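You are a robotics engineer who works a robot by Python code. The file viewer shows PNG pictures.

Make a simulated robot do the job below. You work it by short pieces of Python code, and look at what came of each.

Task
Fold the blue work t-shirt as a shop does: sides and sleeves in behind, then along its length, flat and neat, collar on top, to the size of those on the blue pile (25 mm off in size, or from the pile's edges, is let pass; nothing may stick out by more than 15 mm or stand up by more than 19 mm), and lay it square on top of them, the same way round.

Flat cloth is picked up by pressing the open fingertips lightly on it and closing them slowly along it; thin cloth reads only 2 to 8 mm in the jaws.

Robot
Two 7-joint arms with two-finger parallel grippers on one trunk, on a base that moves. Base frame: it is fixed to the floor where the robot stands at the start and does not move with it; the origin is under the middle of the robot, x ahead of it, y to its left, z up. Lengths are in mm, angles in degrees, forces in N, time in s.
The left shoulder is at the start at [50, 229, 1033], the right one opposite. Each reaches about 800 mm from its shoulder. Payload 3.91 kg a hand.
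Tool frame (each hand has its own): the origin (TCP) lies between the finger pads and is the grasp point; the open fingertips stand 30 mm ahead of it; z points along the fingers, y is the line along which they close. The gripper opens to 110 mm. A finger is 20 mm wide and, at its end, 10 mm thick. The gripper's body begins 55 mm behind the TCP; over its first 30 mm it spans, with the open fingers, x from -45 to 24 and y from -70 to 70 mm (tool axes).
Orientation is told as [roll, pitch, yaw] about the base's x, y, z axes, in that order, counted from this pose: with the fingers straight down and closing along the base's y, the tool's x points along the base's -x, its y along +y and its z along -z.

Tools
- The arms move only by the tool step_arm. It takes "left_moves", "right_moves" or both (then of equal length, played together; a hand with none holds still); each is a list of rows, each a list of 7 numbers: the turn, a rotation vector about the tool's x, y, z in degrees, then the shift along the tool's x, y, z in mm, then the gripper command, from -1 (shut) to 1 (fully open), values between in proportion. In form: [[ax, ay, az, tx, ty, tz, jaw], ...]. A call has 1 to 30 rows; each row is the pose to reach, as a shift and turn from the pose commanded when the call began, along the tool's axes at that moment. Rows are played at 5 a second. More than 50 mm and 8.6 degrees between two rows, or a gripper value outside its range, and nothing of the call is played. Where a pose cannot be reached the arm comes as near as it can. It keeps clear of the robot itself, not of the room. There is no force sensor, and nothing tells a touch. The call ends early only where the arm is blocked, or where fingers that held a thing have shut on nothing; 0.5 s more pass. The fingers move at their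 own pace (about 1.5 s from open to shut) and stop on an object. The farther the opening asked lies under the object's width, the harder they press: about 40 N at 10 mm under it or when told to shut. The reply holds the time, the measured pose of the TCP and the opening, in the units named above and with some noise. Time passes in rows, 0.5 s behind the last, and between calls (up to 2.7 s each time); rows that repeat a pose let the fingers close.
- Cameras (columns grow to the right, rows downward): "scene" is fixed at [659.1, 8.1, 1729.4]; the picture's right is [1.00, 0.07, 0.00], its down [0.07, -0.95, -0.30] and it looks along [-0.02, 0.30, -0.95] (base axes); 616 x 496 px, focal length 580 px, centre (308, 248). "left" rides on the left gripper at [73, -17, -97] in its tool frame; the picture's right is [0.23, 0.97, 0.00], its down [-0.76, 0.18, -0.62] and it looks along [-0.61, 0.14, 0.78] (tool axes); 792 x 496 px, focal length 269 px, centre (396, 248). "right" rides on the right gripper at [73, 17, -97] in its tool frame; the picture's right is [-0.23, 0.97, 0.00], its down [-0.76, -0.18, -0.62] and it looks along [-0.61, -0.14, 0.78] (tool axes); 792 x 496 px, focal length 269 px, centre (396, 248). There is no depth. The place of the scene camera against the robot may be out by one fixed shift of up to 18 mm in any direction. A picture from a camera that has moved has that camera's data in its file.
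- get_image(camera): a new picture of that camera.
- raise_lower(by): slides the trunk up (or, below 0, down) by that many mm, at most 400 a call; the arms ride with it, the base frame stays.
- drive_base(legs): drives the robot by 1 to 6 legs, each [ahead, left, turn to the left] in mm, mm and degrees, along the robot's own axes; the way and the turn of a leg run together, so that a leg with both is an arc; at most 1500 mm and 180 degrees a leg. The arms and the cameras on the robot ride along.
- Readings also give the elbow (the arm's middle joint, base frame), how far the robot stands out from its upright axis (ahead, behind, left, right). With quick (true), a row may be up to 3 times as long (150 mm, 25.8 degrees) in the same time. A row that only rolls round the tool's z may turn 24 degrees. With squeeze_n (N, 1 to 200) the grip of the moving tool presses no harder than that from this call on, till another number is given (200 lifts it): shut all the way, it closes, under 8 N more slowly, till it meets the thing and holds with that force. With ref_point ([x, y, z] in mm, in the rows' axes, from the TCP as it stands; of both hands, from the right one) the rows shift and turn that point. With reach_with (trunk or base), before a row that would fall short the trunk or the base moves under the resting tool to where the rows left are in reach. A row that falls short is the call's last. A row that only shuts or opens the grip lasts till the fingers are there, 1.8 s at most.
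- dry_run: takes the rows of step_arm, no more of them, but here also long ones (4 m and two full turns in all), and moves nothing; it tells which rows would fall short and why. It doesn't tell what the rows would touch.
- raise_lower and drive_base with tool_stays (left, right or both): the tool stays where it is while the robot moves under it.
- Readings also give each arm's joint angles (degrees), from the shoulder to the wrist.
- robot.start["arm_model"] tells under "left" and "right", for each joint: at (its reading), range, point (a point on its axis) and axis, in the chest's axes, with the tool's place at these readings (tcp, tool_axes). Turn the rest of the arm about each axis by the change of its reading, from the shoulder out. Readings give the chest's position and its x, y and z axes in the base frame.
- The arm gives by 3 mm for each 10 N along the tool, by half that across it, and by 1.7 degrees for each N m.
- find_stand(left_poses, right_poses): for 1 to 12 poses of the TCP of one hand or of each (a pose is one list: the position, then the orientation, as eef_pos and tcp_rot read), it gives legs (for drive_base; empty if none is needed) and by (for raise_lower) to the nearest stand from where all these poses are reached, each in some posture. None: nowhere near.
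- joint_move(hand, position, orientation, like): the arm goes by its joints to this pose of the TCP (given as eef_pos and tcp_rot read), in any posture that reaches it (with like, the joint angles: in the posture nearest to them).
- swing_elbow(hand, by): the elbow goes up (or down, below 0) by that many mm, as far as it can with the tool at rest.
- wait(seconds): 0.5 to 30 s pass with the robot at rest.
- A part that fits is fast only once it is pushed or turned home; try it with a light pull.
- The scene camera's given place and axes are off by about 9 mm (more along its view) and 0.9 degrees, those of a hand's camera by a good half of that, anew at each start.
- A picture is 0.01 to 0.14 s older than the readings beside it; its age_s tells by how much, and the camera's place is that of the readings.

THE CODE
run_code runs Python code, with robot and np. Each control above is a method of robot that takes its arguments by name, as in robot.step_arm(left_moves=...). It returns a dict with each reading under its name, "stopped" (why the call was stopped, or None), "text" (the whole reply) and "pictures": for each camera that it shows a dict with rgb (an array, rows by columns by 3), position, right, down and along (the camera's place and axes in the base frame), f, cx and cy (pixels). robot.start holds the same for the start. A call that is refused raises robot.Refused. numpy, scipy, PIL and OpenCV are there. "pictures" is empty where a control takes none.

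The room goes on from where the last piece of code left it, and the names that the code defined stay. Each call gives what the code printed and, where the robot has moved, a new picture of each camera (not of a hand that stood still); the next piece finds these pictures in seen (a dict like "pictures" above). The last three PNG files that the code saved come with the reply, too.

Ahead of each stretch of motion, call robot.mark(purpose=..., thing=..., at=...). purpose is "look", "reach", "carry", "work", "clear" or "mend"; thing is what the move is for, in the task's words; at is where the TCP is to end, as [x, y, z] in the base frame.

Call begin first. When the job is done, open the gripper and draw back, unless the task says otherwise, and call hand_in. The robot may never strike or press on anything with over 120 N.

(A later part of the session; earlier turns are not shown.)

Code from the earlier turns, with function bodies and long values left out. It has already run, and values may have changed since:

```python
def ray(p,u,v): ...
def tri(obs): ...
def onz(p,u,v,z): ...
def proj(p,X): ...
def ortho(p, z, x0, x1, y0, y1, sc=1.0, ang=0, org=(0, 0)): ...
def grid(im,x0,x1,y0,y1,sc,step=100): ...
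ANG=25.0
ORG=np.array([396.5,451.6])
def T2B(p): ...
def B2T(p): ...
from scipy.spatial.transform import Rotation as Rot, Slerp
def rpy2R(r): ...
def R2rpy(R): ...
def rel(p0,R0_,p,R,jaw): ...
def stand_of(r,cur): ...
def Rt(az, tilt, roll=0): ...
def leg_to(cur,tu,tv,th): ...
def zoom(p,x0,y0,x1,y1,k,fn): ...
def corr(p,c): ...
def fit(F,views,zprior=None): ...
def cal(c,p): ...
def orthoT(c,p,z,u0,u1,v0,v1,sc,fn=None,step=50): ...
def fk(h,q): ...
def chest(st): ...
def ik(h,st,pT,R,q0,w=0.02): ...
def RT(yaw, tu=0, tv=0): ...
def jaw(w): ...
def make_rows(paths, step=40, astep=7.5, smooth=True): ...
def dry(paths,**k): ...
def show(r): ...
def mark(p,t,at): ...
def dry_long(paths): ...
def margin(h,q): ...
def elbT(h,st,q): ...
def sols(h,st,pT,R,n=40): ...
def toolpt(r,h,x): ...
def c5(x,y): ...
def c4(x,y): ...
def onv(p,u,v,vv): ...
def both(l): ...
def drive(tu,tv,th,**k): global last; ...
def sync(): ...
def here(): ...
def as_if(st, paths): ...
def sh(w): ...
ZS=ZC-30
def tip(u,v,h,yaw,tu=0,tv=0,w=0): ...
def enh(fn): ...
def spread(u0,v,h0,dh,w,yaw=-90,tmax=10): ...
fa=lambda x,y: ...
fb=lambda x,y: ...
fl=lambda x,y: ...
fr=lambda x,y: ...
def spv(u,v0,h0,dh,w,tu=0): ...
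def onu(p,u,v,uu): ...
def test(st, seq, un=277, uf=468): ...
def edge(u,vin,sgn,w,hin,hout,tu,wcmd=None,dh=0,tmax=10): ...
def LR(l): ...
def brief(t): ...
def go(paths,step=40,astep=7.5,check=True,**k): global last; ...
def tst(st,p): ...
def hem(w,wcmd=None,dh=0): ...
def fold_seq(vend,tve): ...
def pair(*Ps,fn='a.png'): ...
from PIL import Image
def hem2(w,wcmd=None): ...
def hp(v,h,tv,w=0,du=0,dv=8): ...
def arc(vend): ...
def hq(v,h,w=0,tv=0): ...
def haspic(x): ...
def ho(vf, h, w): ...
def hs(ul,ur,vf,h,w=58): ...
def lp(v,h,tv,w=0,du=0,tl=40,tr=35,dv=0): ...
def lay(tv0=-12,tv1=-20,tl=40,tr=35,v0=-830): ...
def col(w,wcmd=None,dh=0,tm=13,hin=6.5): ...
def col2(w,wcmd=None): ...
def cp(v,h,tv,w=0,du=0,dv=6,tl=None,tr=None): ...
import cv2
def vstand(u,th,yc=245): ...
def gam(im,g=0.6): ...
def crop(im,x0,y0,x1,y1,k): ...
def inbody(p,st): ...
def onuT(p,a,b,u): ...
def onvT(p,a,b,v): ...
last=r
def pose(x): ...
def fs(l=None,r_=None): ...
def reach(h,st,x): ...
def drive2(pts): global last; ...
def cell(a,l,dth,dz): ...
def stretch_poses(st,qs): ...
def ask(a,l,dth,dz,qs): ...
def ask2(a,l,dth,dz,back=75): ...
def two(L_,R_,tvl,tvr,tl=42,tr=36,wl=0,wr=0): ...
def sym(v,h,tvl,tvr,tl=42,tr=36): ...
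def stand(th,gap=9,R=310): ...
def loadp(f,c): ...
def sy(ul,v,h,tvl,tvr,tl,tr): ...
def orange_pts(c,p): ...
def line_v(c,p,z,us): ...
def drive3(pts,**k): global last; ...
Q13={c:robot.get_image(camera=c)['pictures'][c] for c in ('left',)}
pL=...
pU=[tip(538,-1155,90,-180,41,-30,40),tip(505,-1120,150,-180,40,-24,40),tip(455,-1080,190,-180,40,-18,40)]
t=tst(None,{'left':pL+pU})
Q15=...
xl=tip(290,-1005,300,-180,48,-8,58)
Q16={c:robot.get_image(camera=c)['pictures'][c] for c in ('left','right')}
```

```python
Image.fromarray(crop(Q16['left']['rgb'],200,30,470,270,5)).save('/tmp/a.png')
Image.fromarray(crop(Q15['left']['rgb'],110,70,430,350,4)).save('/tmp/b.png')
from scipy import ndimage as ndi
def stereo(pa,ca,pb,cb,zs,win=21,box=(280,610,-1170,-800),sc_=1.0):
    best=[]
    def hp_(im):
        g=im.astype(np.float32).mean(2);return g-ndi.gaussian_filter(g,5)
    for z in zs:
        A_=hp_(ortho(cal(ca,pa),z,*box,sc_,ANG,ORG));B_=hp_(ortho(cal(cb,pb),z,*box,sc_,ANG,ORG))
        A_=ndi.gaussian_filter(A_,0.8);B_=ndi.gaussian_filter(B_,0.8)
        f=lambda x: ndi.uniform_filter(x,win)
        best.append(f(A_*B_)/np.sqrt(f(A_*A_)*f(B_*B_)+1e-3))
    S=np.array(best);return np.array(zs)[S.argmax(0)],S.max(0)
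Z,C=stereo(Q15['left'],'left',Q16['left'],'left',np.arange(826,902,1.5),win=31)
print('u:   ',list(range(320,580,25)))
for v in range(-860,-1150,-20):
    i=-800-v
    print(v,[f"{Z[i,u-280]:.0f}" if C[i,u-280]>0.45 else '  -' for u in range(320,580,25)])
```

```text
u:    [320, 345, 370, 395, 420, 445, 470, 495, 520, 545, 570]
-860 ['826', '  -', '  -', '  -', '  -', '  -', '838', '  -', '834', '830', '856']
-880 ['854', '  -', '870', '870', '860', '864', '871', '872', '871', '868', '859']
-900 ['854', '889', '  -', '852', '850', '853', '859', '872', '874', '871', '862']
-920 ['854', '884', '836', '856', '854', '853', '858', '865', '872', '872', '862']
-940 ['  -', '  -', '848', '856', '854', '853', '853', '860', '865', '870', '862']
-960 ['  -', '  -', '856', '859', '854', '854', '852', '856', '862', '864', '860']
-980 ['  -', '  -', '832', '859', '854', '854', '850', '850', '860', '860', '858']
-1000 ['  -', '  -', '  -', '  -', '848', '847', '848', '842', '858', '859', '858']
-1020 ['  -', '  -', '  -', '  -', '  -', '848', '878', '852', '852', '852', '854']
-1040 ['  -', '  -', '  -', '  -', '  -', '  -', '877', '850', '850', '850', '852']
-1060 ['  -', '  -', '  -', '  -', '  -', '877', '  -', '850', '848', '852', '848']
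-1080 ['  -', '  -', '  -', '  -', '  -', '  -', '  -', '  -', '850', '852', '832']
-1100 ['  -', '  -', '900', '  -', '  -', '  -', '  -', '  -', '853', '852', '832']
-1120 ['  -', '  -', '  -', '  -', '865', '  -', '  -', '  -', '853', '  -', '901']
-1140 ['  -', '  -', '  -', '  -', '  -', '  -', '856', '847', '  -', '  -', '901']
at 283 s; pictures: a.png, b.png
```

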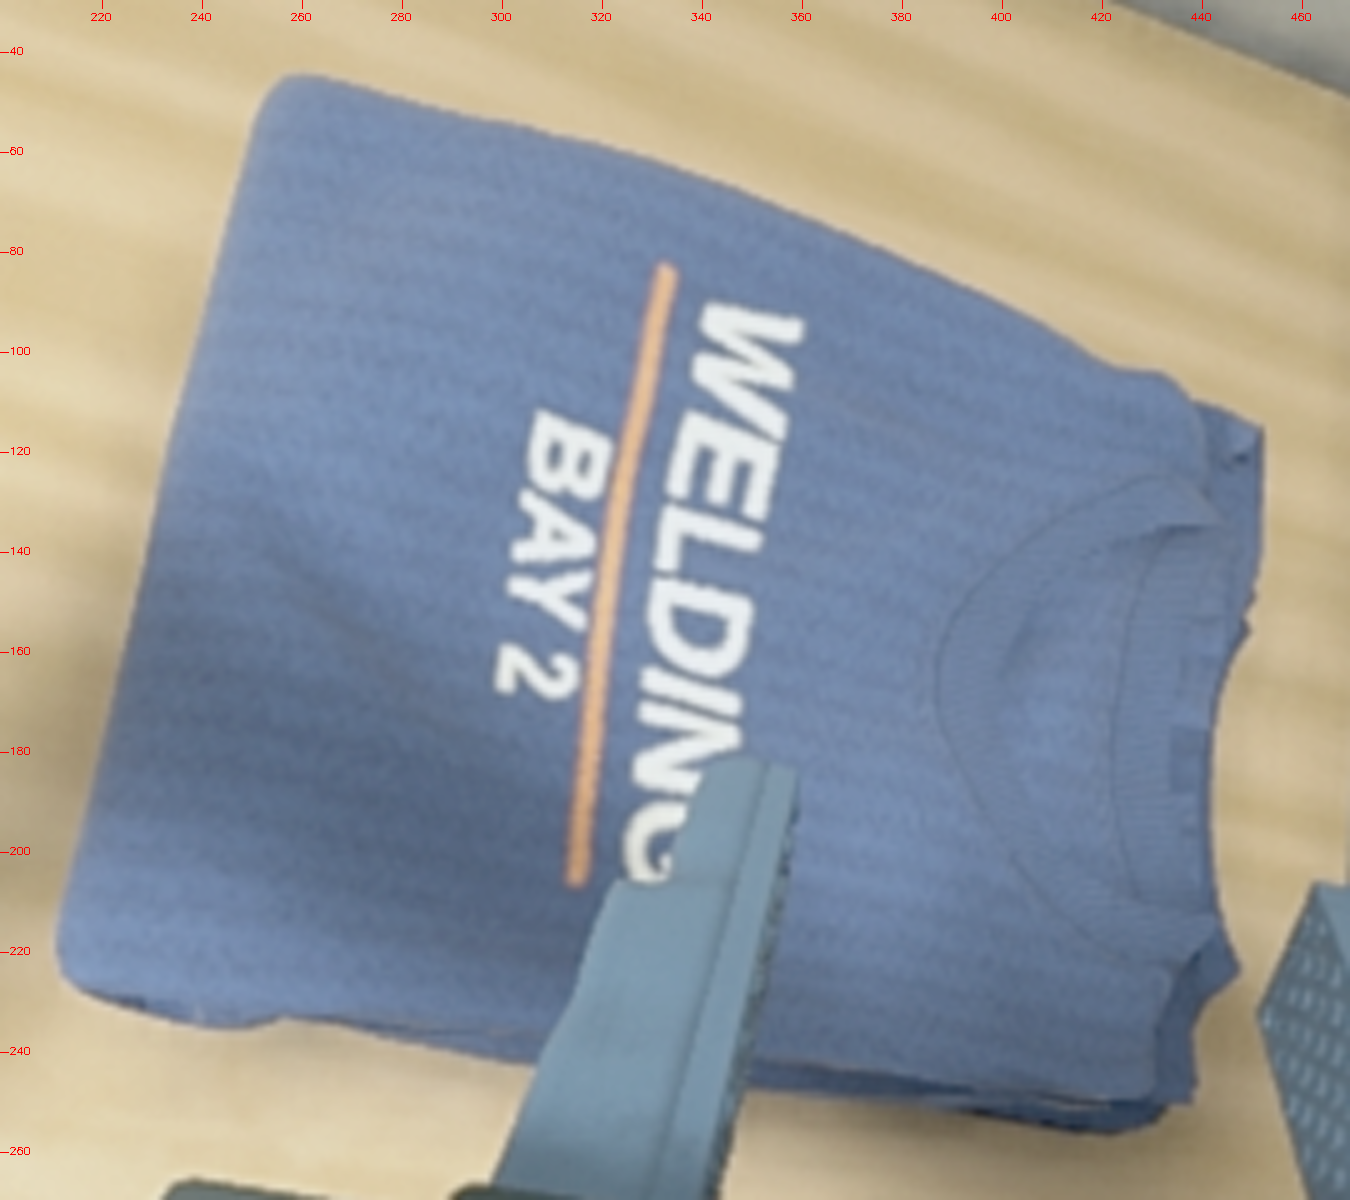

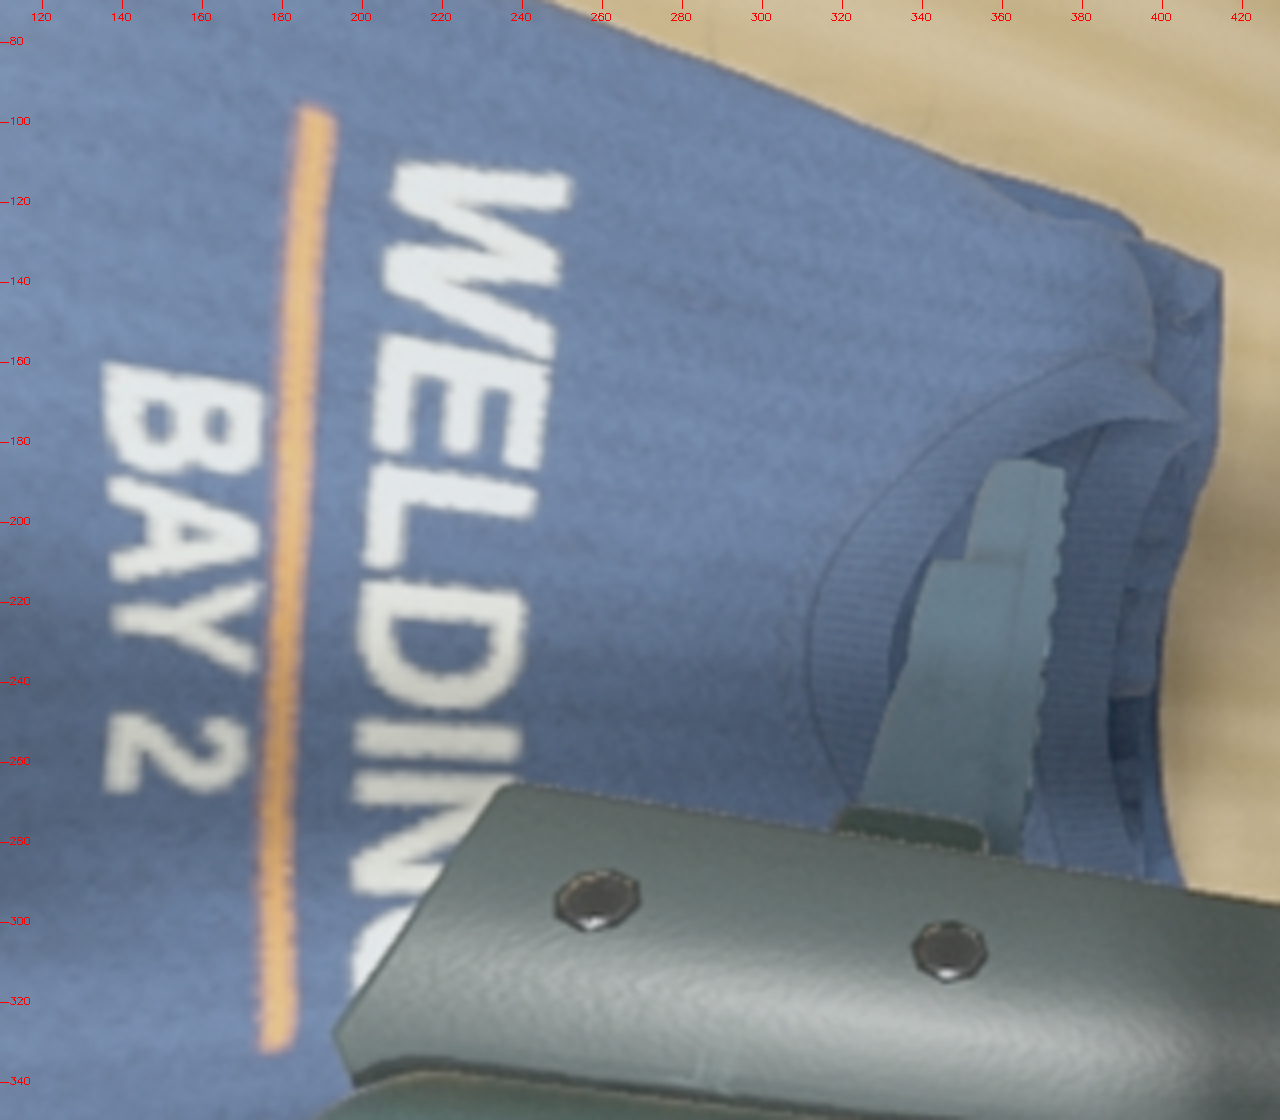

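```python
a15,a16=cal('left',Q15['left']),cal('left',Q16['left'])
print(B2T(a15['position']).round(0),B2T(a16['position']).round(0))
for nm,p,q in (('line far end',(189,97),(333.5,82.5)),('line near end',(178.5,332),(314.5,206.5)),('far front tip',(406,174),(443.5,134.5)),('hem far corner',(415,137),(452,115)),('flap corner',(388,243),(434,176)),('W top',(252,114),(360,94)),('2 foot',(136,267),(299,167)),('B foot',(136,161),(307.5,112)),('shoulder/hem meet',(396,129),(439,110))):
    x,e=tri([(a15,*p),(a16,*q)]);print(nm,B2T(x).round(0),e)
# the table as a check of the stereo
Zt,Ct=stereo(Q15['left'],'left',Q16['left'],'left',np.arange(780,830,1.5),win=41,box=(610,720,-1150,-900))
print('table z',np.median(Zt[Ct>0.6]))
Z,C=stereo(Q15['left'],'left',Q16['left'],'left',np.arange(835,890,1.0),win=25)
import matplotlib
from matplotlib import cm
img=(cm.turbo(np.clip((Z-840)/40,0,1))[...,:3]*255*(C>0.4)[...,None]).astype('uint8')
Image.fromarray(grid(cv2.resize(img,None,fx=2,fy=2,interpolation=cv2.INTER_NEAREST),280,610,-1170,-800,2,50)).save('/tmp/a.png')
```

```text
[  433. -1010.  1133.] [ 245. -960. 1247.]
line far end [ 541. -945.  872.] [0.1, 0.1]
line near end [ 353. -946.  856.] [1.0, 1.0]
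far front tip [  520. -1140.   857.] [4.7, 4.7]
hem far corner [  571. -1158.   843.] [2.6, 2.6]
flap corner [  440. -1127.   856.] [2.5, 2.5]
W top [ 546. -987.  857.] [0.6, 0.6]
2 foot [ 406. -916.  857.] [0.6, 0.6]
B foot [ 485. -916.  869.] [0.0, 0.0]
shoulder/hem meet [  577. -1134.   838.] [2.8, 2.8]
table z 780.0
Traceback (most recent call last):
  File "code145", line 9, in <module>
    import matplotlib
ModuleNotFoundError: No module named 'matplotlib'
at 283 s; pictures: none, as the robot has not moved
```

```python
Image.fromarray(np.hstack([crop(Q15['left']['rgb'],430,0,480,50,8),crop(Q16['left']['rgb'],455,28,505,78,8)])).save('/tmp/b.png')
x,e=tri([(a15,456,22),(a16,480.5,53)]);print('table corner',B2T(x).round(0),e)
def hmap(Z,C,fn,thr=0.4,box=(280,610,-1170,-800)):
    img=cv2.applyColorMap((np.clip((Z-840)/40,0,1)*255).astype('uint8'),cv2.COLORMAP_TURBO)[...,::-1]*(C>thr)[...,None]
    Image.fromarray(grid(cv2.resize(img.astype('uint8'),None,fx=2,fy=2,interpolation=cv2.INTER_NEAREST),*box,2,50)).save(fn)
def avgpic(c,n=6):
    ps=[robot.get_image(camera=c)['pictures'][c] for _ in range(n)]
    p=dict(ps[-1]);p['rgb']=np.mean([q['rgb'].astype(np.float32) for q in ps],0).astype('uint8');return p
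Z,C=stereo(Q15['left'],'left',Q16['left'],'left',np.arange(835,890,1.0),win=25)
hmap(Z,C,'/tmp/a.png')
im=ortho(a16,858,280,610,-1170,-800,2,ANG,ORG).astype(np.float32).mean(2)
im=ndi.gaussian_filter(im,3);lo,hi=np.percentile(im[100:600,80:560],[2,90])
Image.fromarray(grid(np.repeat((np.clip((im-lo)/(hi-lo),0,1)*255).astype('uint8')[...,None],3,2).copy(),280,610,-1170,-800,2,50)).save('/tmp/c.png')
```

```text
table corner [  785. -1241.   790.] [3.0, 3.0]
at 283 s; pictures: b.png, a.png, c.png
```

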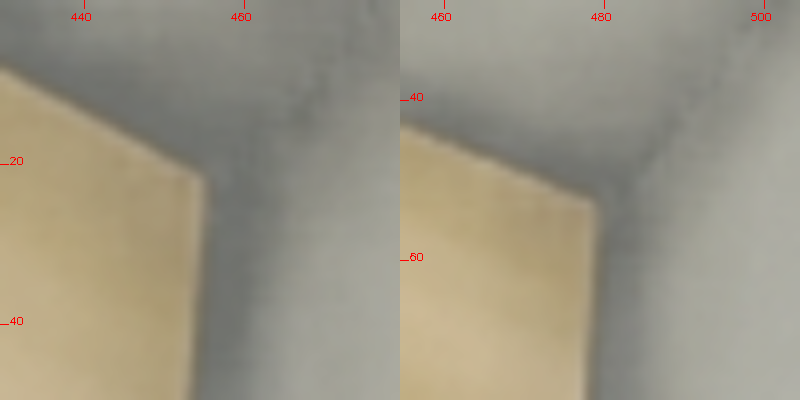

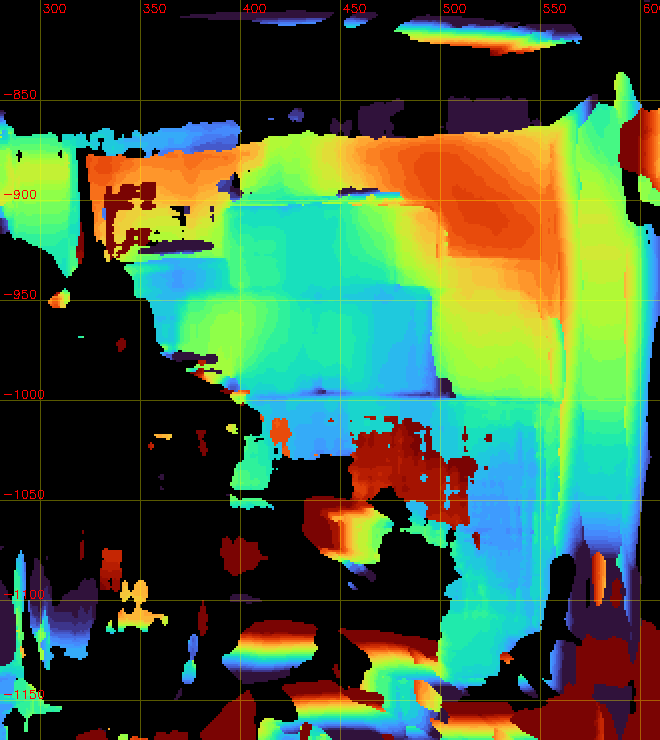

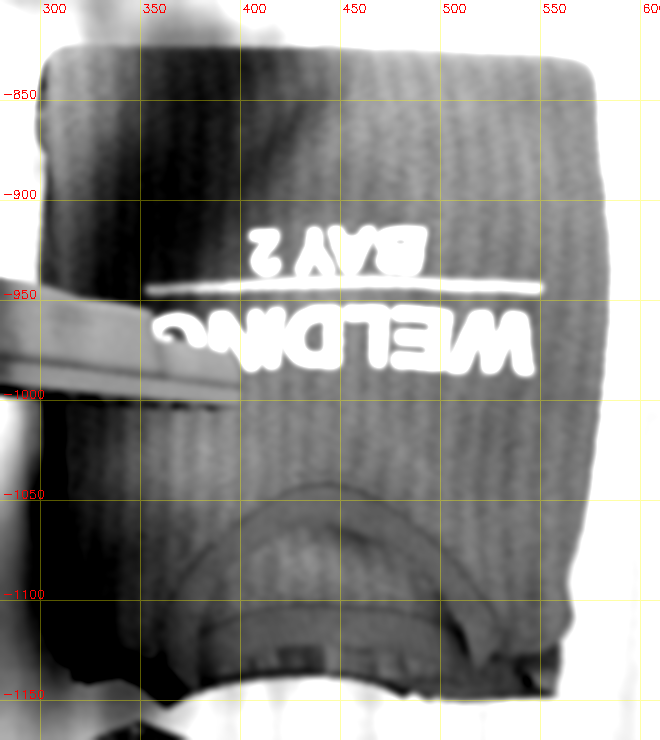

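```python
def pad(u,v,zl,az=-53,ln=42,w=0):
    a=np.radians(az);l=np.radians(ln);d=np.array([np.cos(a),np.sin(a)])
    c=np.array([u,v])+10*np.cos(l)*d
    return tip(c[0],c[1],zl-ZS+10*np.sin(l),-180+az,ln*d[0],ln*d[1],w)
pth=[pad(450,-1070,990,-35,44,20),pad(535,-1106,885),pad(546,-1110,860),pad(546,-1110,849)]
print(tst(None,{'left':pth+[pad(548,-1133,848),pad(548,-1133,880),pad(340,-1110,870),pad(340,-1122,848)]}))
rows,_=make_rows({'left':pth},30,7.5);print(len(rows['left']),brief(robot.dry_run(left_moves=rows['left'])['text']))
q=np.array(last['left_joint angles'])
for x in pth:
    q,e=ik('left',here(),x[0],x[1],q);print(q.round(0),round(e,1),elbT('left',here(),q).round(0))
```

```text
left: row 5, 6 (row 5: joint 7 at its end; short by 13.0 mm and 0.0 degrees
14 every row is in reach
[ 128.   68. -122.   71.   64.  -74. -120.] 0.0 [ 322. -689. 1110.]
[ 103.   64. -112.   40.   90.  -47. -162.] 0.0 [ 311. -729. 1063.]
[  97.   61. -110.   32.   95.  -44. -168.] 0.0 [ 301. -745. 1049.]
[  95.   61. -109.   31.   96.  -43. -168.] 0.0 [ 301. -746. 1044.]
at 283 s; pictures: scene
```

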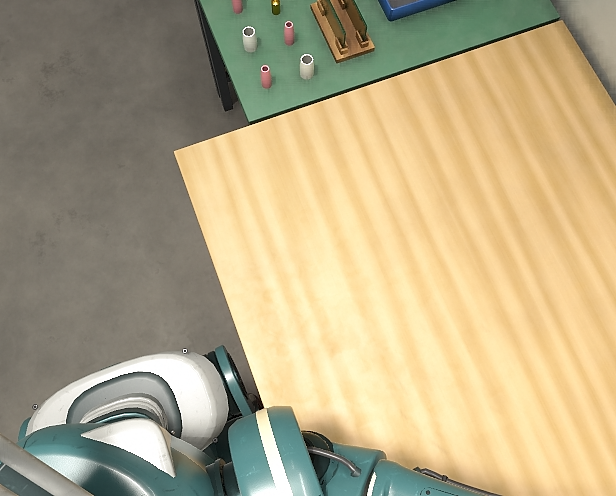

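```python
def pd(u,v,zl,w=0): return pad(u,v,zl,-41,46,w)
pth=[pad(450,-1070,990,-28,46,20),pd(536,-1106,885),pd(546,-1110,860),pd(546,-1110,849)]
t=tst(None,{'left':pth+[pd(548,-1133,848),pd(548,-1133,880),pd(340,-1110,870),pd(340,-1122,848)]});print(t)
if 'every' in t:
    mark('reach','blue work t-shirt: far shoulder',pth[-1][0])
    r=go({'left':pth},step=30)
    Q17={'left':robot.get_image(camera='left')['pictures']['left']}
    Image.fromarray(crop(Q17['left']['rgb'],250,90,560,300,4)).save('/tmp/a.png')
    orthoT('left',Q17['left'],848,440,640,-1200,-1040,4,'/tmp/b.png',step=20)
```

```text
every row is in reach
left T [  535.2 -1100.7   878.2] err [ 0.2 -0.3  1.2] rot [-0.2, 45.9, 163.7] w 0.0 q [98.6, 59.5, -118.7, 38.3, 81.1, -41.4, -139.1] elb [ 299.6 -745.2 1053. ]
right T [ -153.6 -1005.5  1091.1] err [-0.2  0.2  0.1] rot [-3.9, 19.8, 163.0] w 36.2 q [115.0, 11.2, -82.7, 72.7, -71.3, 88.1, 16.4] elb [-459.3 -837.1 1168.8]
t 286.4 stopped None base [-180.6 -512.7  -66.5] chest [-183.6 -514.3 1037. ] [600.0, 300.0, 760.0, 340.0]
at 287 s; pictures: scene, left, a.png, b.png
```

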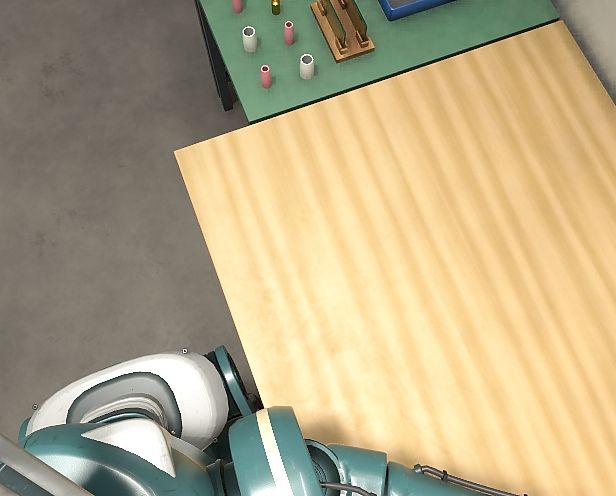

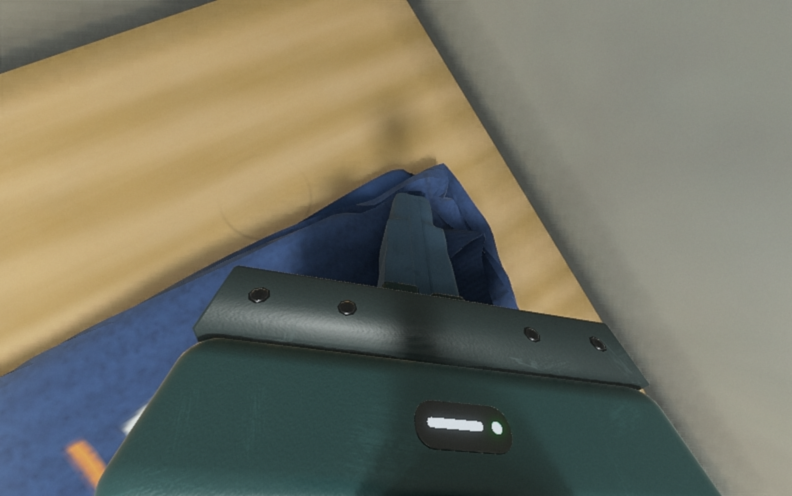

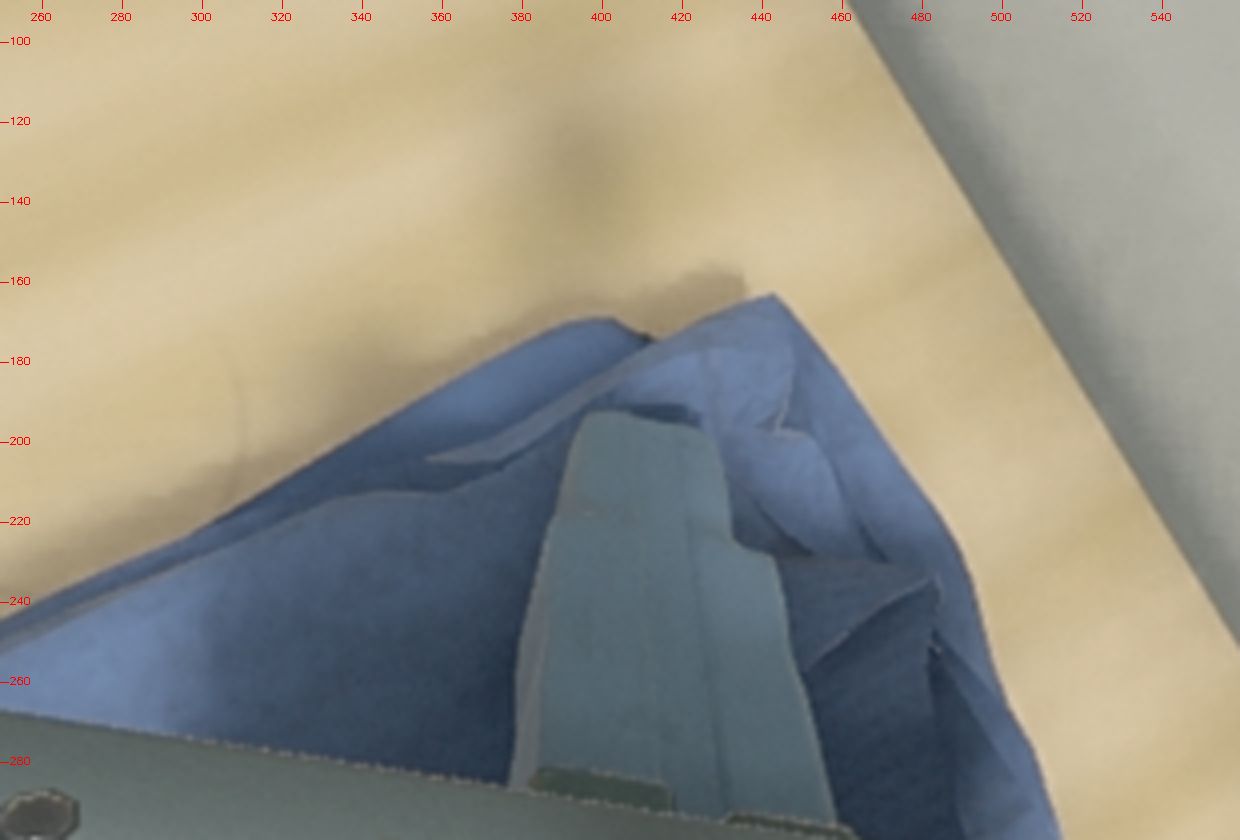

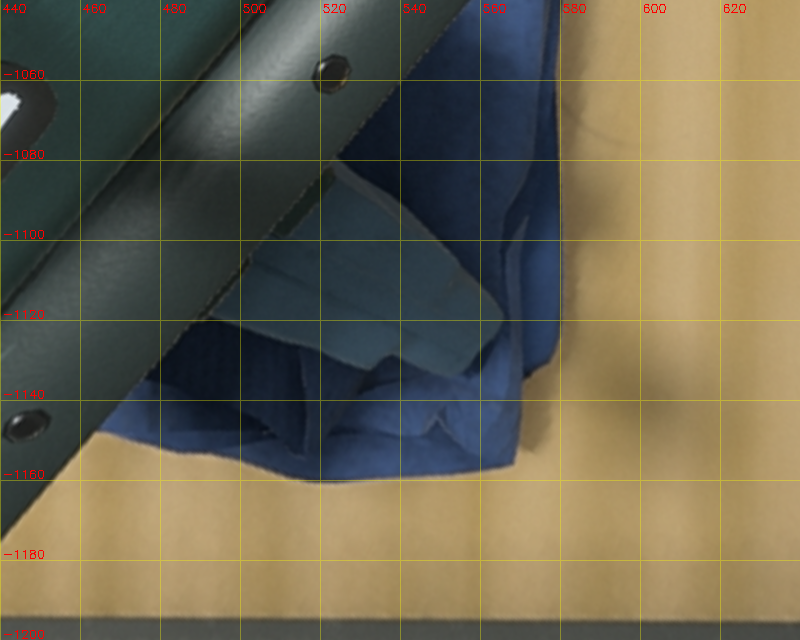

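```python
mark('work','blue work t-shirt: draw the shoulder over the hem',pd(548,-1123,849)[0])
r=go({'left':[pd(548,-1123,849)]},step=4)
Q18={'left':robot.get_image(camera='left')['pictures']['left']}
Image.fromarray(crop(Q18['left']['rgb'],250,90,560,300,4)).save('/tmp/a.png')
orthoT('left',Q18['left'],848,440,640,-1200,-1040,4,'/tmp/b.png',step=20)
```

```text
left T [  536.6 -1113.4   877.6] err [-0.3 -0.   0.6] rot [-0.3, 45.8, 163.7] w 0.0 q [95.1, 55.0, -116.0, 29.8, 85.6, -41.2, -144.7] elb [ 284.4 -765.6 1044.9]
right T [ -153.5 -1005.7  1091. ] err [-0.1  0.   0. ] rot [-3.9, 19.8, 163.0] w 36.2 q [115.0, 11.2, -82.7, 72.7, -71.3, 88.1, 16.4] elb [-458.2 -837.6 1169.1]
t 287.8 stopped None base [-180.6 -512.7  -66.5] chest [-183.4 -514.5 1036.9] [620.0, 300.0, 760.0, 340.0]
at 288 s; pictures: scene, left, a.png, b.png
```

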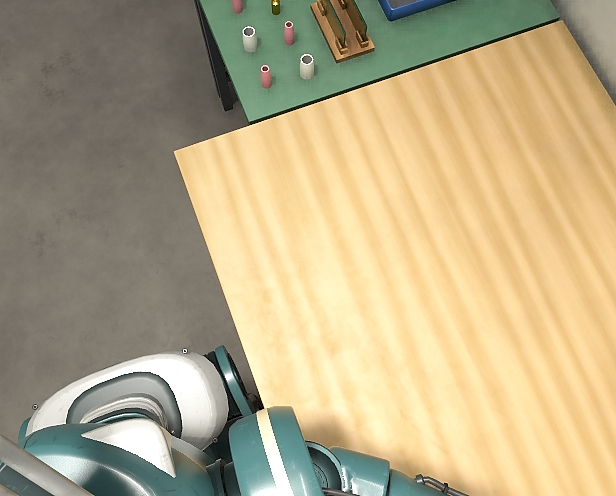

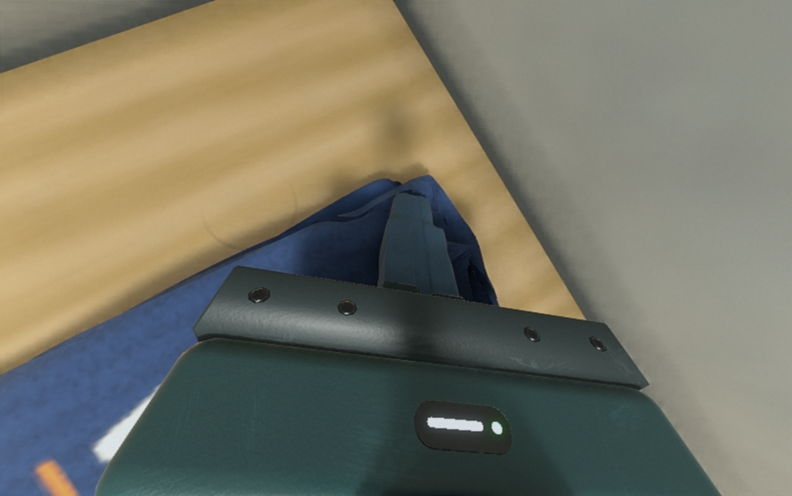

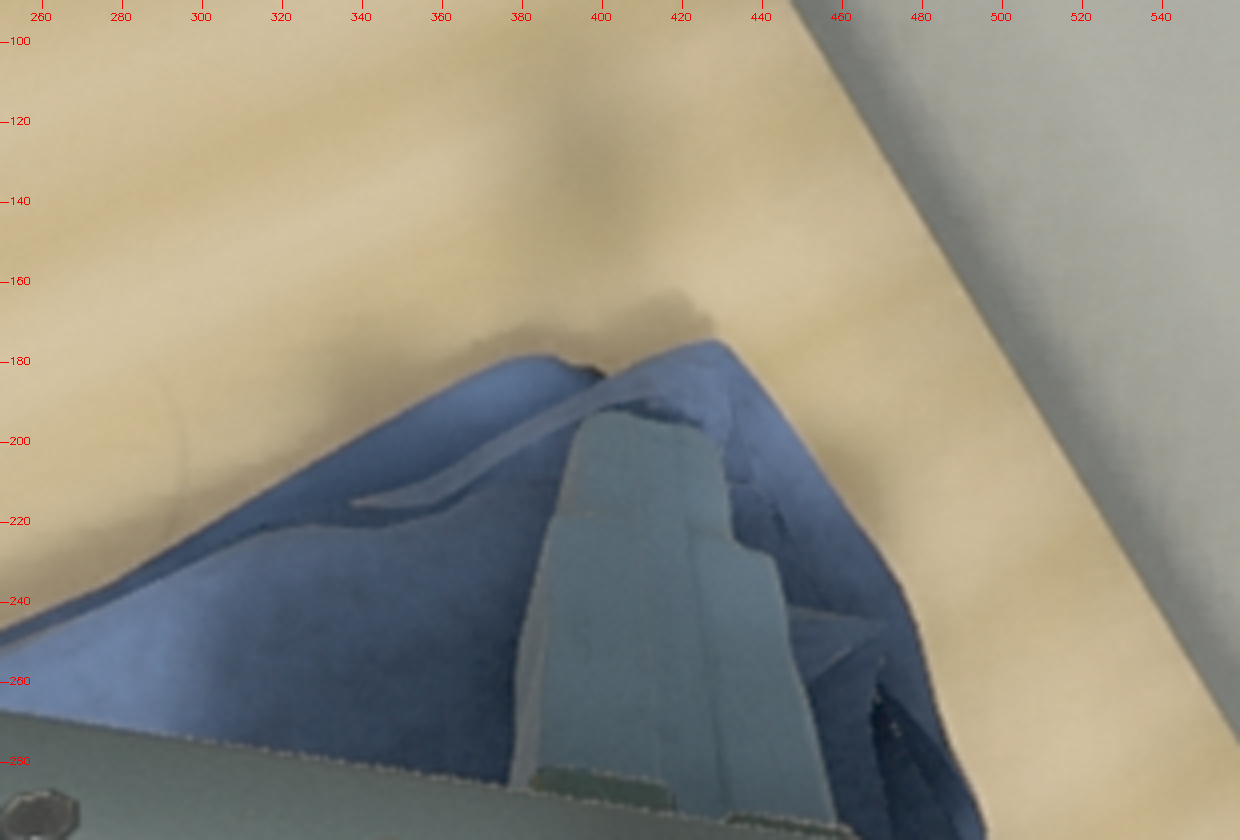

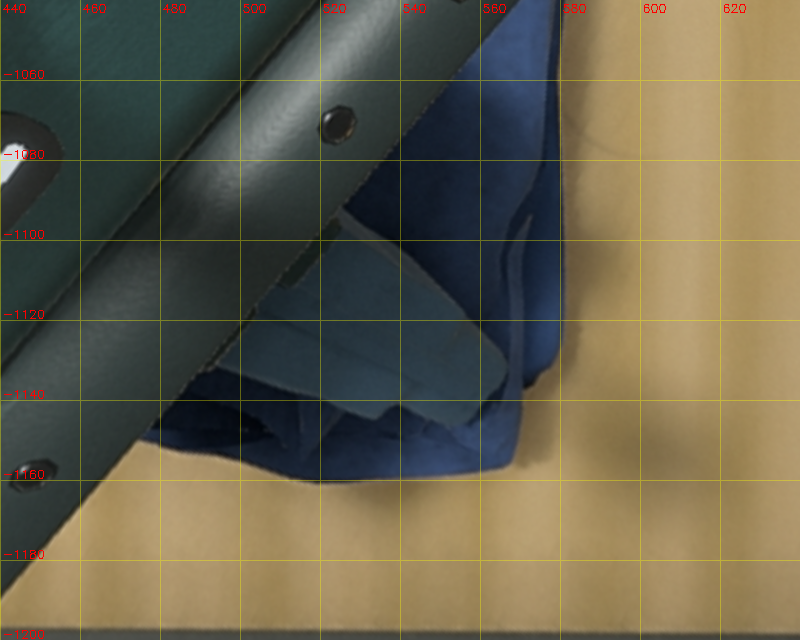

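```python
mark('work','blue work t-shirt: draw the shoulder over the hem',pd(547,-1118,846)[0])
r=go({'left':[pd(547,-1118,855),pd(545,-1106,855),pd(545,-1105,846.3),pd(547,-1118,846)]},step=5)
Q19={'left':robot.get_image(camera='left')['pictures']['left']}
Image.fromarray(crop(Q19['left']['rgb'],250,90,560,300,4)).save('/tmp/a.png')
orthoT('left',Q19['left'],848,440,640,-1200,-1040,4,'/tmp/b.png',step=20)
```

```text
left T [  535.8 -1108.5   875.2] err [-0.1 -0.1  1.2] rot [-0.3, 45.9, 163.7] w 0.0 q [95.8, 56.9, -116.1, 33.3, 83.0, -41.2, -142.1] elb [ 291.3 -757.9 1047. ]
right T [ -153.7 -1005.3  1091.2] err [-0.3  0.4  0.2] rot [-3.9, 19.8, 163.0] w 36.2 q [115.0, 11.2, -82.7, 72.7, -71.3, 88.1, 16.4] elb [-459.5 -837.  1169.1]
t 290.3 stopped None base [-180.6 -512.7  -66.5] chest [-183.5 -514.2 1036.9] [610.0, 300.0, 760.0, 340.0]
at 290 s; pictures: scene, left, a.png, b.png
```

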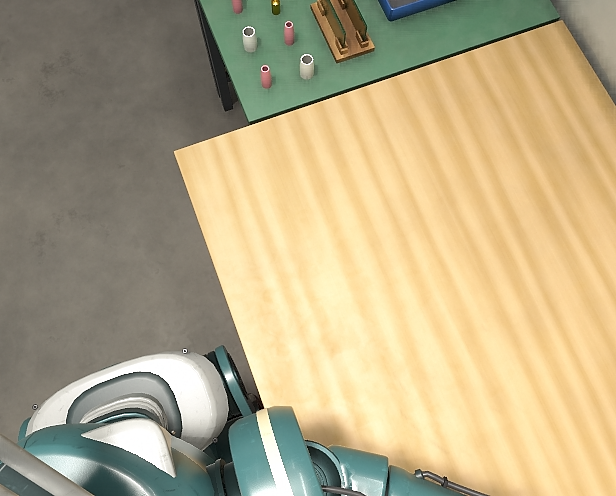

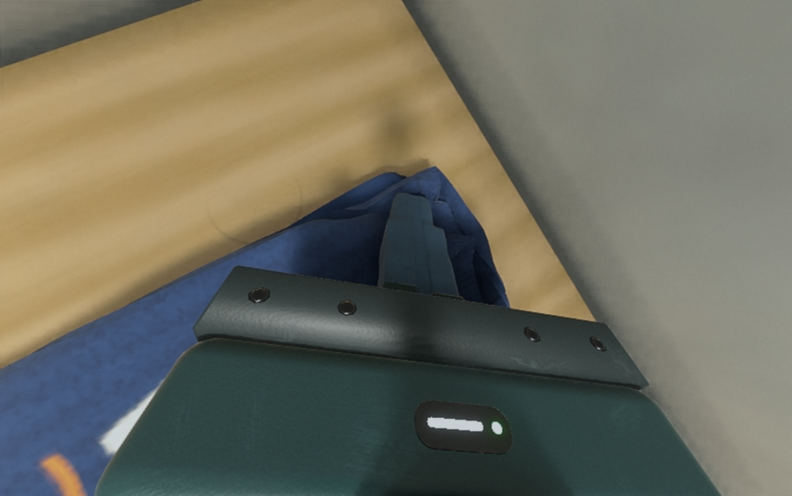

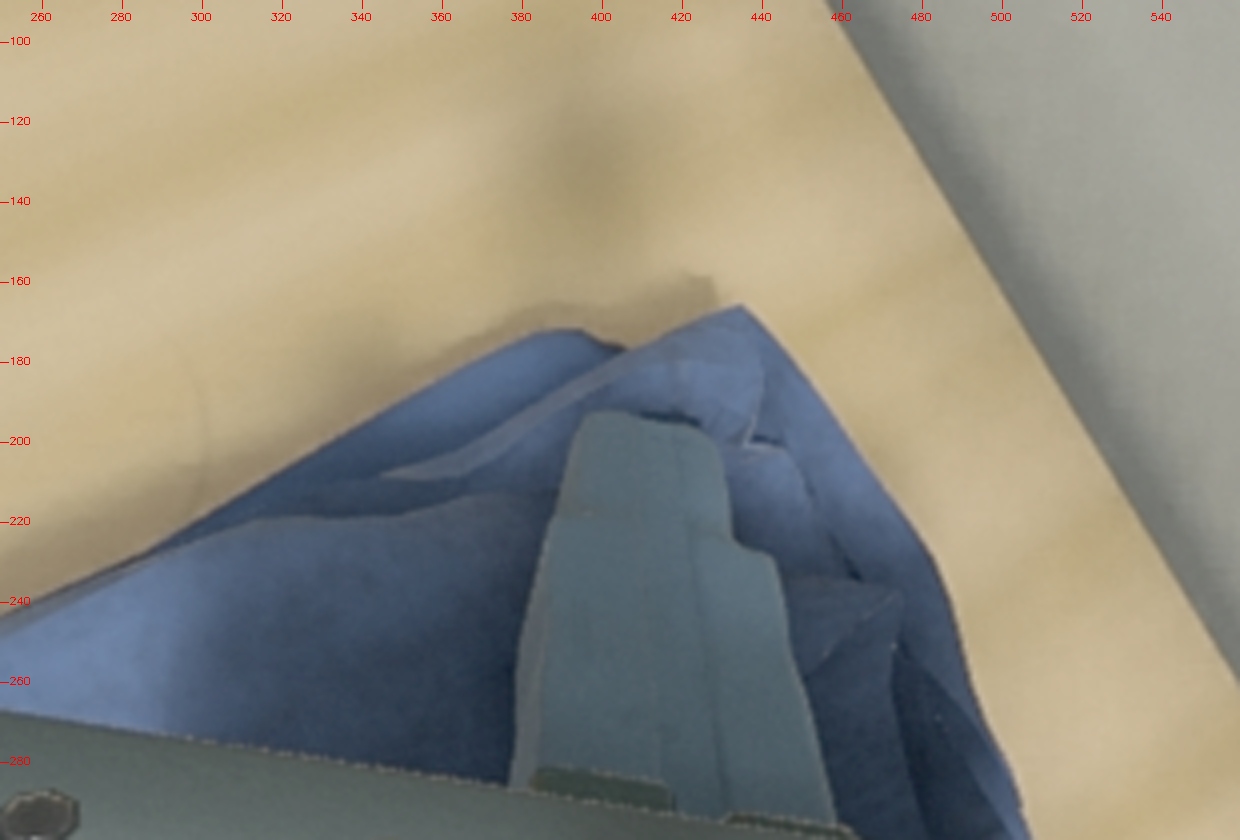

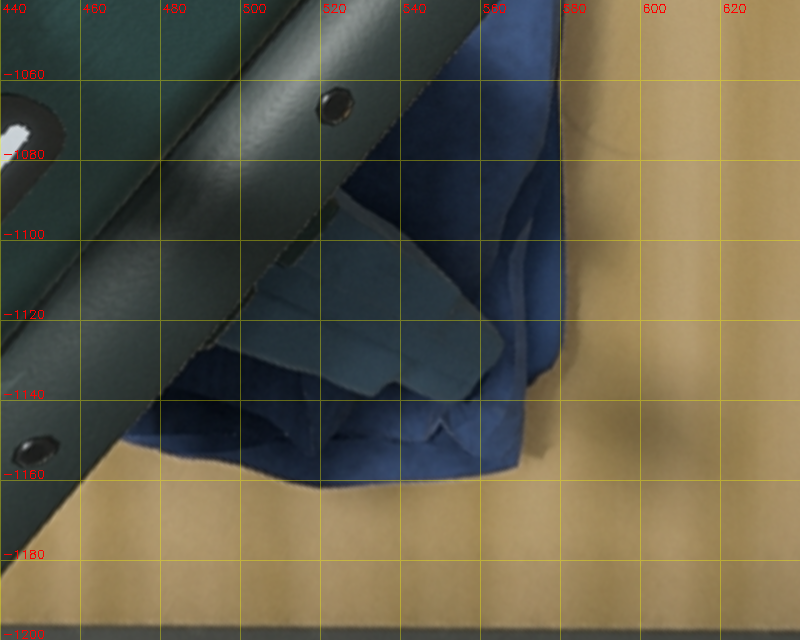

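```python
r=go({'left':[pd(546,-1117,842)]},step=5)
Q20={'left':robot.get_image(camera='left')['pictures']['left']}
Image.fromarray(crop(Q20['left']['rgb'],250,90,560,300,4)).save('/tmp/a.png')
```

```text
left T [  535.2 -1107.9   873.8] err [ 0.3 -0.5  3.8] rot [-0.2, 46.2, 163.7] w 0.0 q [95.8, 57.4, -116.4, 34.4, 82.1, -40.6, -140.9] elb [ 292.9 -755.  1046.1]
right T [ -153.8 -1005.2  1091.2] err [-0.4  0.5  0.2] rot [-3.9, 19.8, 163.0] w 36.2 q [115.0, 11.2, -82.7, 72.7, -71.3, 88.1, 16.4] elb [-458.2 -837.5 1169. ]
t 290.9 stopped None base [-180.6 -512.7  -66.5] chest [-183.9 -514.1 1037. ] [610.0, 300.0, 760.0, 340.0]
at 291 s; pictures: scene, a.png
```

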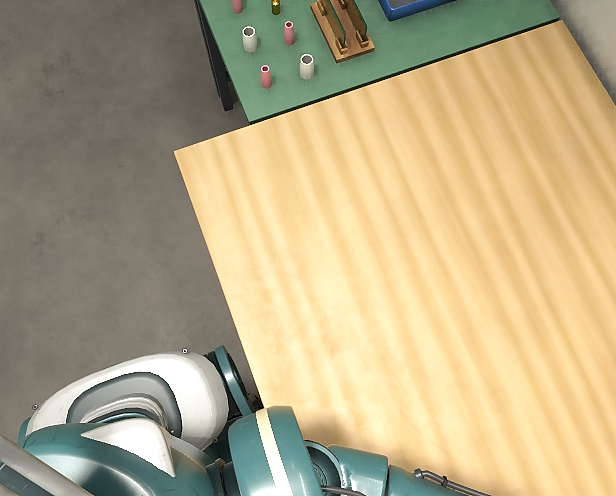

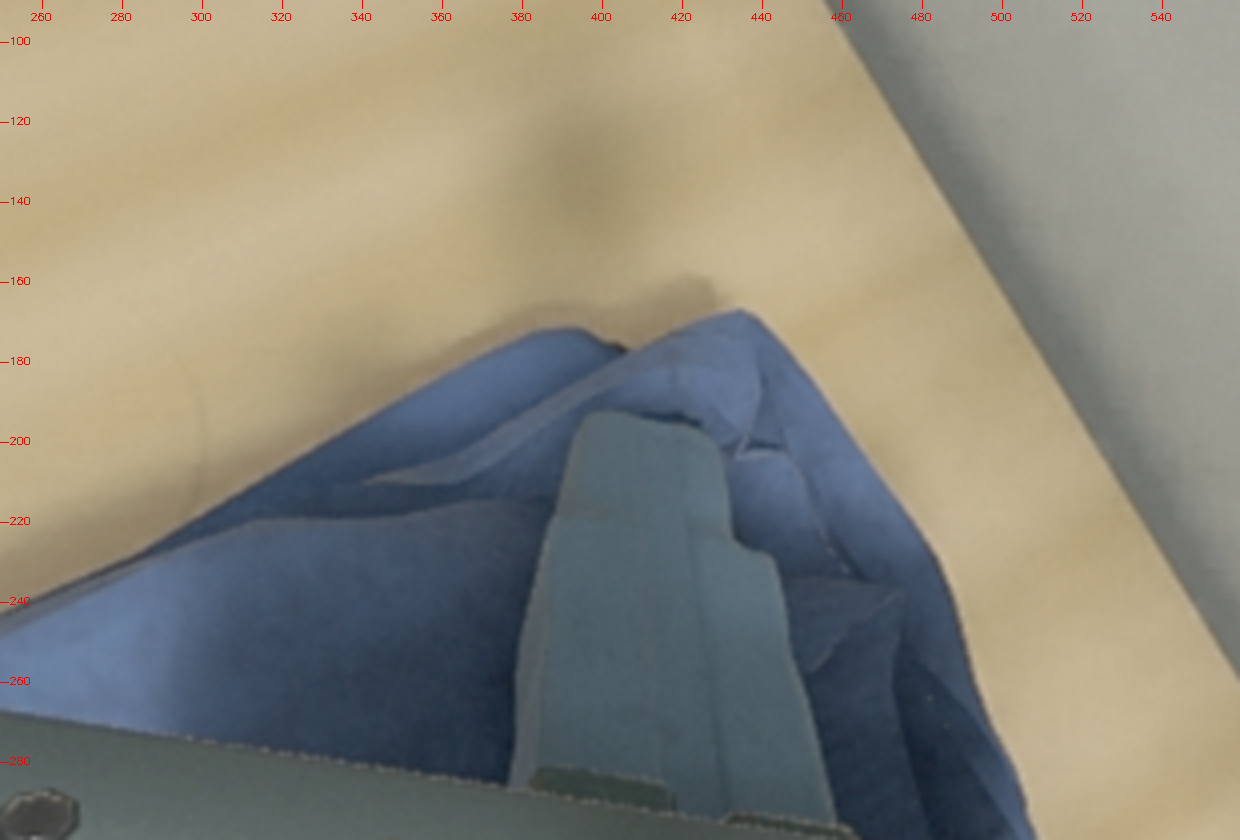

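```python
def pin(u,v,w,az,ln,zin,zout,wcmd=None,sgn=-1,tmax=6,dz=0):
    # (u,v): lowest corner of the inner finger's face; the outer finger is on the sgn*c side
    a=np.radians(az);d=np.array([np.cos(a),np.sin(a)]);c=np.array([-d[1],d[0]]);l=np.radians(ln)
    t=min(tmax,np.degrees(np.arcsin(min(1,(zin-zout)/(w+10)))))
    ctr=np.array([u,v])+sgn*c*w/2+10*np.cos(l)*d
    R=Rot.from_euler('z',az,degrees=True).as_matrix()@RT(-180,ln,-sgn*t)
    dd=Rot.from_euler('z',-ANG,degrees=True).as_matrix()@R[:,2]
    return (np.array([ctr[0],ctr[1],(zin+zout)/2+10*np.sin(l)+dz])-30*dd,R,w if wcmd is None else wcmd)
def corners(x):
    p,R,w=x;Rt=Rot.from_euler('z',-ANG,degrees=True).as_matrix()@R
    return [ (p+Rt@np.array(k)).round(0).tolist() for k in ((-10,w/2,30),(-10,-w/2,30),(-45,70,-55),(-45,-70,-55))]
for az,ln in ((-20,55),(-25,52),(-30,50),(-35,48)):
    s=[pin(550,-1106,42,az,ln,846,843,dz=12),pin(550,-1106,42,az,ln,846,843),pin(550,-1106,8,az,ln,846,843,0),pin(552,-1122,8,az,ln,846,843,0,dz=4),pin(552,-1122,40,az,ln,846,843,dz=4),pin(548,-1146,30,az,ln,846,843,dz=5)]
    print(az,ln,tst(None,{'left':s})[:130],corners(s[1]))
```

```text
-20 55 left: row 4, 5, 6 (row 4: the arm is stretched; short by 8.0 mm and 0.0 degrees [[536.0, -1145.0, 843.0], [550.0, -1106.0, 846.0], [435.0, -1164.0, 861.0], [480.0, -1032.0, 868.0]]
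-25 52 left: row 5, 6 (row 5: the arm is stretched; short by 16.0 mm and 3.0 degrees [[533.0, -1144.0, 843.0], [550.0, -1106.0, 846.0], [432.0, -1155.0, 866.0], [488.0, -1026.0, 873.0]]
-30 50 left: row 6 (row 6: the arm is stretched; short by 21.0 mm and 1.0 degrees [[530.0, -1142.0, 843.0], [550.0, -1106.0, 846.0], [429.0, -1145.0, 869.0], [496.0, -1022.0, 876.0]]
-35 48 left: row 6 (row 6: the arm is stretched; short by 18.0 mm and 1.0 degrees [[526.0, -1140.0, 843.0], [550.0, -1106.0, 846.0], [426.0, -1134.0, 872.0], [504.0, -1018.0, 879.0]]
at 291 s; pictures: scene
```

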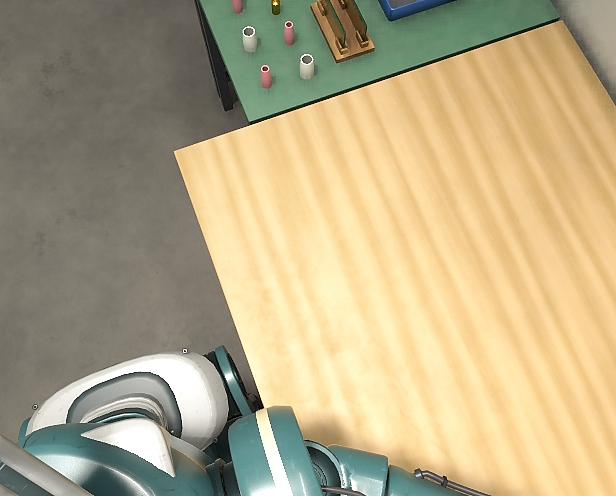

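```python
AZ,LN=-28,51
def pf(w,wcmd=None,dz=0,du=0,dv=0): return pin(551+du,-1106+dv,w,AZ,LN,845.5,842.5,wcmd,dz=dz)
s=[pad(544,-1114,862,-37,47,20),pf(48,dz=20),pf(48)]
t=tst(None,{'left':s+[pf(8,0),tip(556,-1128,856-ZS,-180-20,44,-26,0),tip(548,-1150,62,-180-8,42,-30,30)]});print(t)
mark('reach','blue work t-shirt: far shoulder',s[-1][0])
r=go({'left':s},step=9,astep=4)
Q21={'left':robot.get_image(camera='left')['pictures']['left']}
Image.fromarray(crop(Q21['left']['rgb'],250,90,560,300,4)).save('/tmp/a.png')
orthoT('left',Q21['left'],848,440,640,-1200,-1040,4,'/tmp/b.png',step=20)
```

```text
every row is in reach
left T [  524.2 -1120.3   872.5] err [0.1 0.1 1.9] rot [-4.1, 51.1, 175.0] w 48.0 q [93.3, 48.5, -120.5, 28.4, 69.6, -47.3, -117.5] elb [ 261.6 -791.3 1039. ]
right T [ -153.7 -1005.3  1091.1] err [-0.3  0.4  0.1] rot [-3.9, 19.8, 163.0] w 36.2 q [114.9, 11.2, -82.7, 72.7, -71.3, 88.1, 16.4] elb [-458.2 -837.5 1169. ]
t 293.3 stopped None base [-180.6 -512.7  -66.5] chest [-183.7 -514.1 1037. ] [640.0, 300.0, 760.0, 340.0]
at 293 s; pictures: scene, left, a.png, b.png
```

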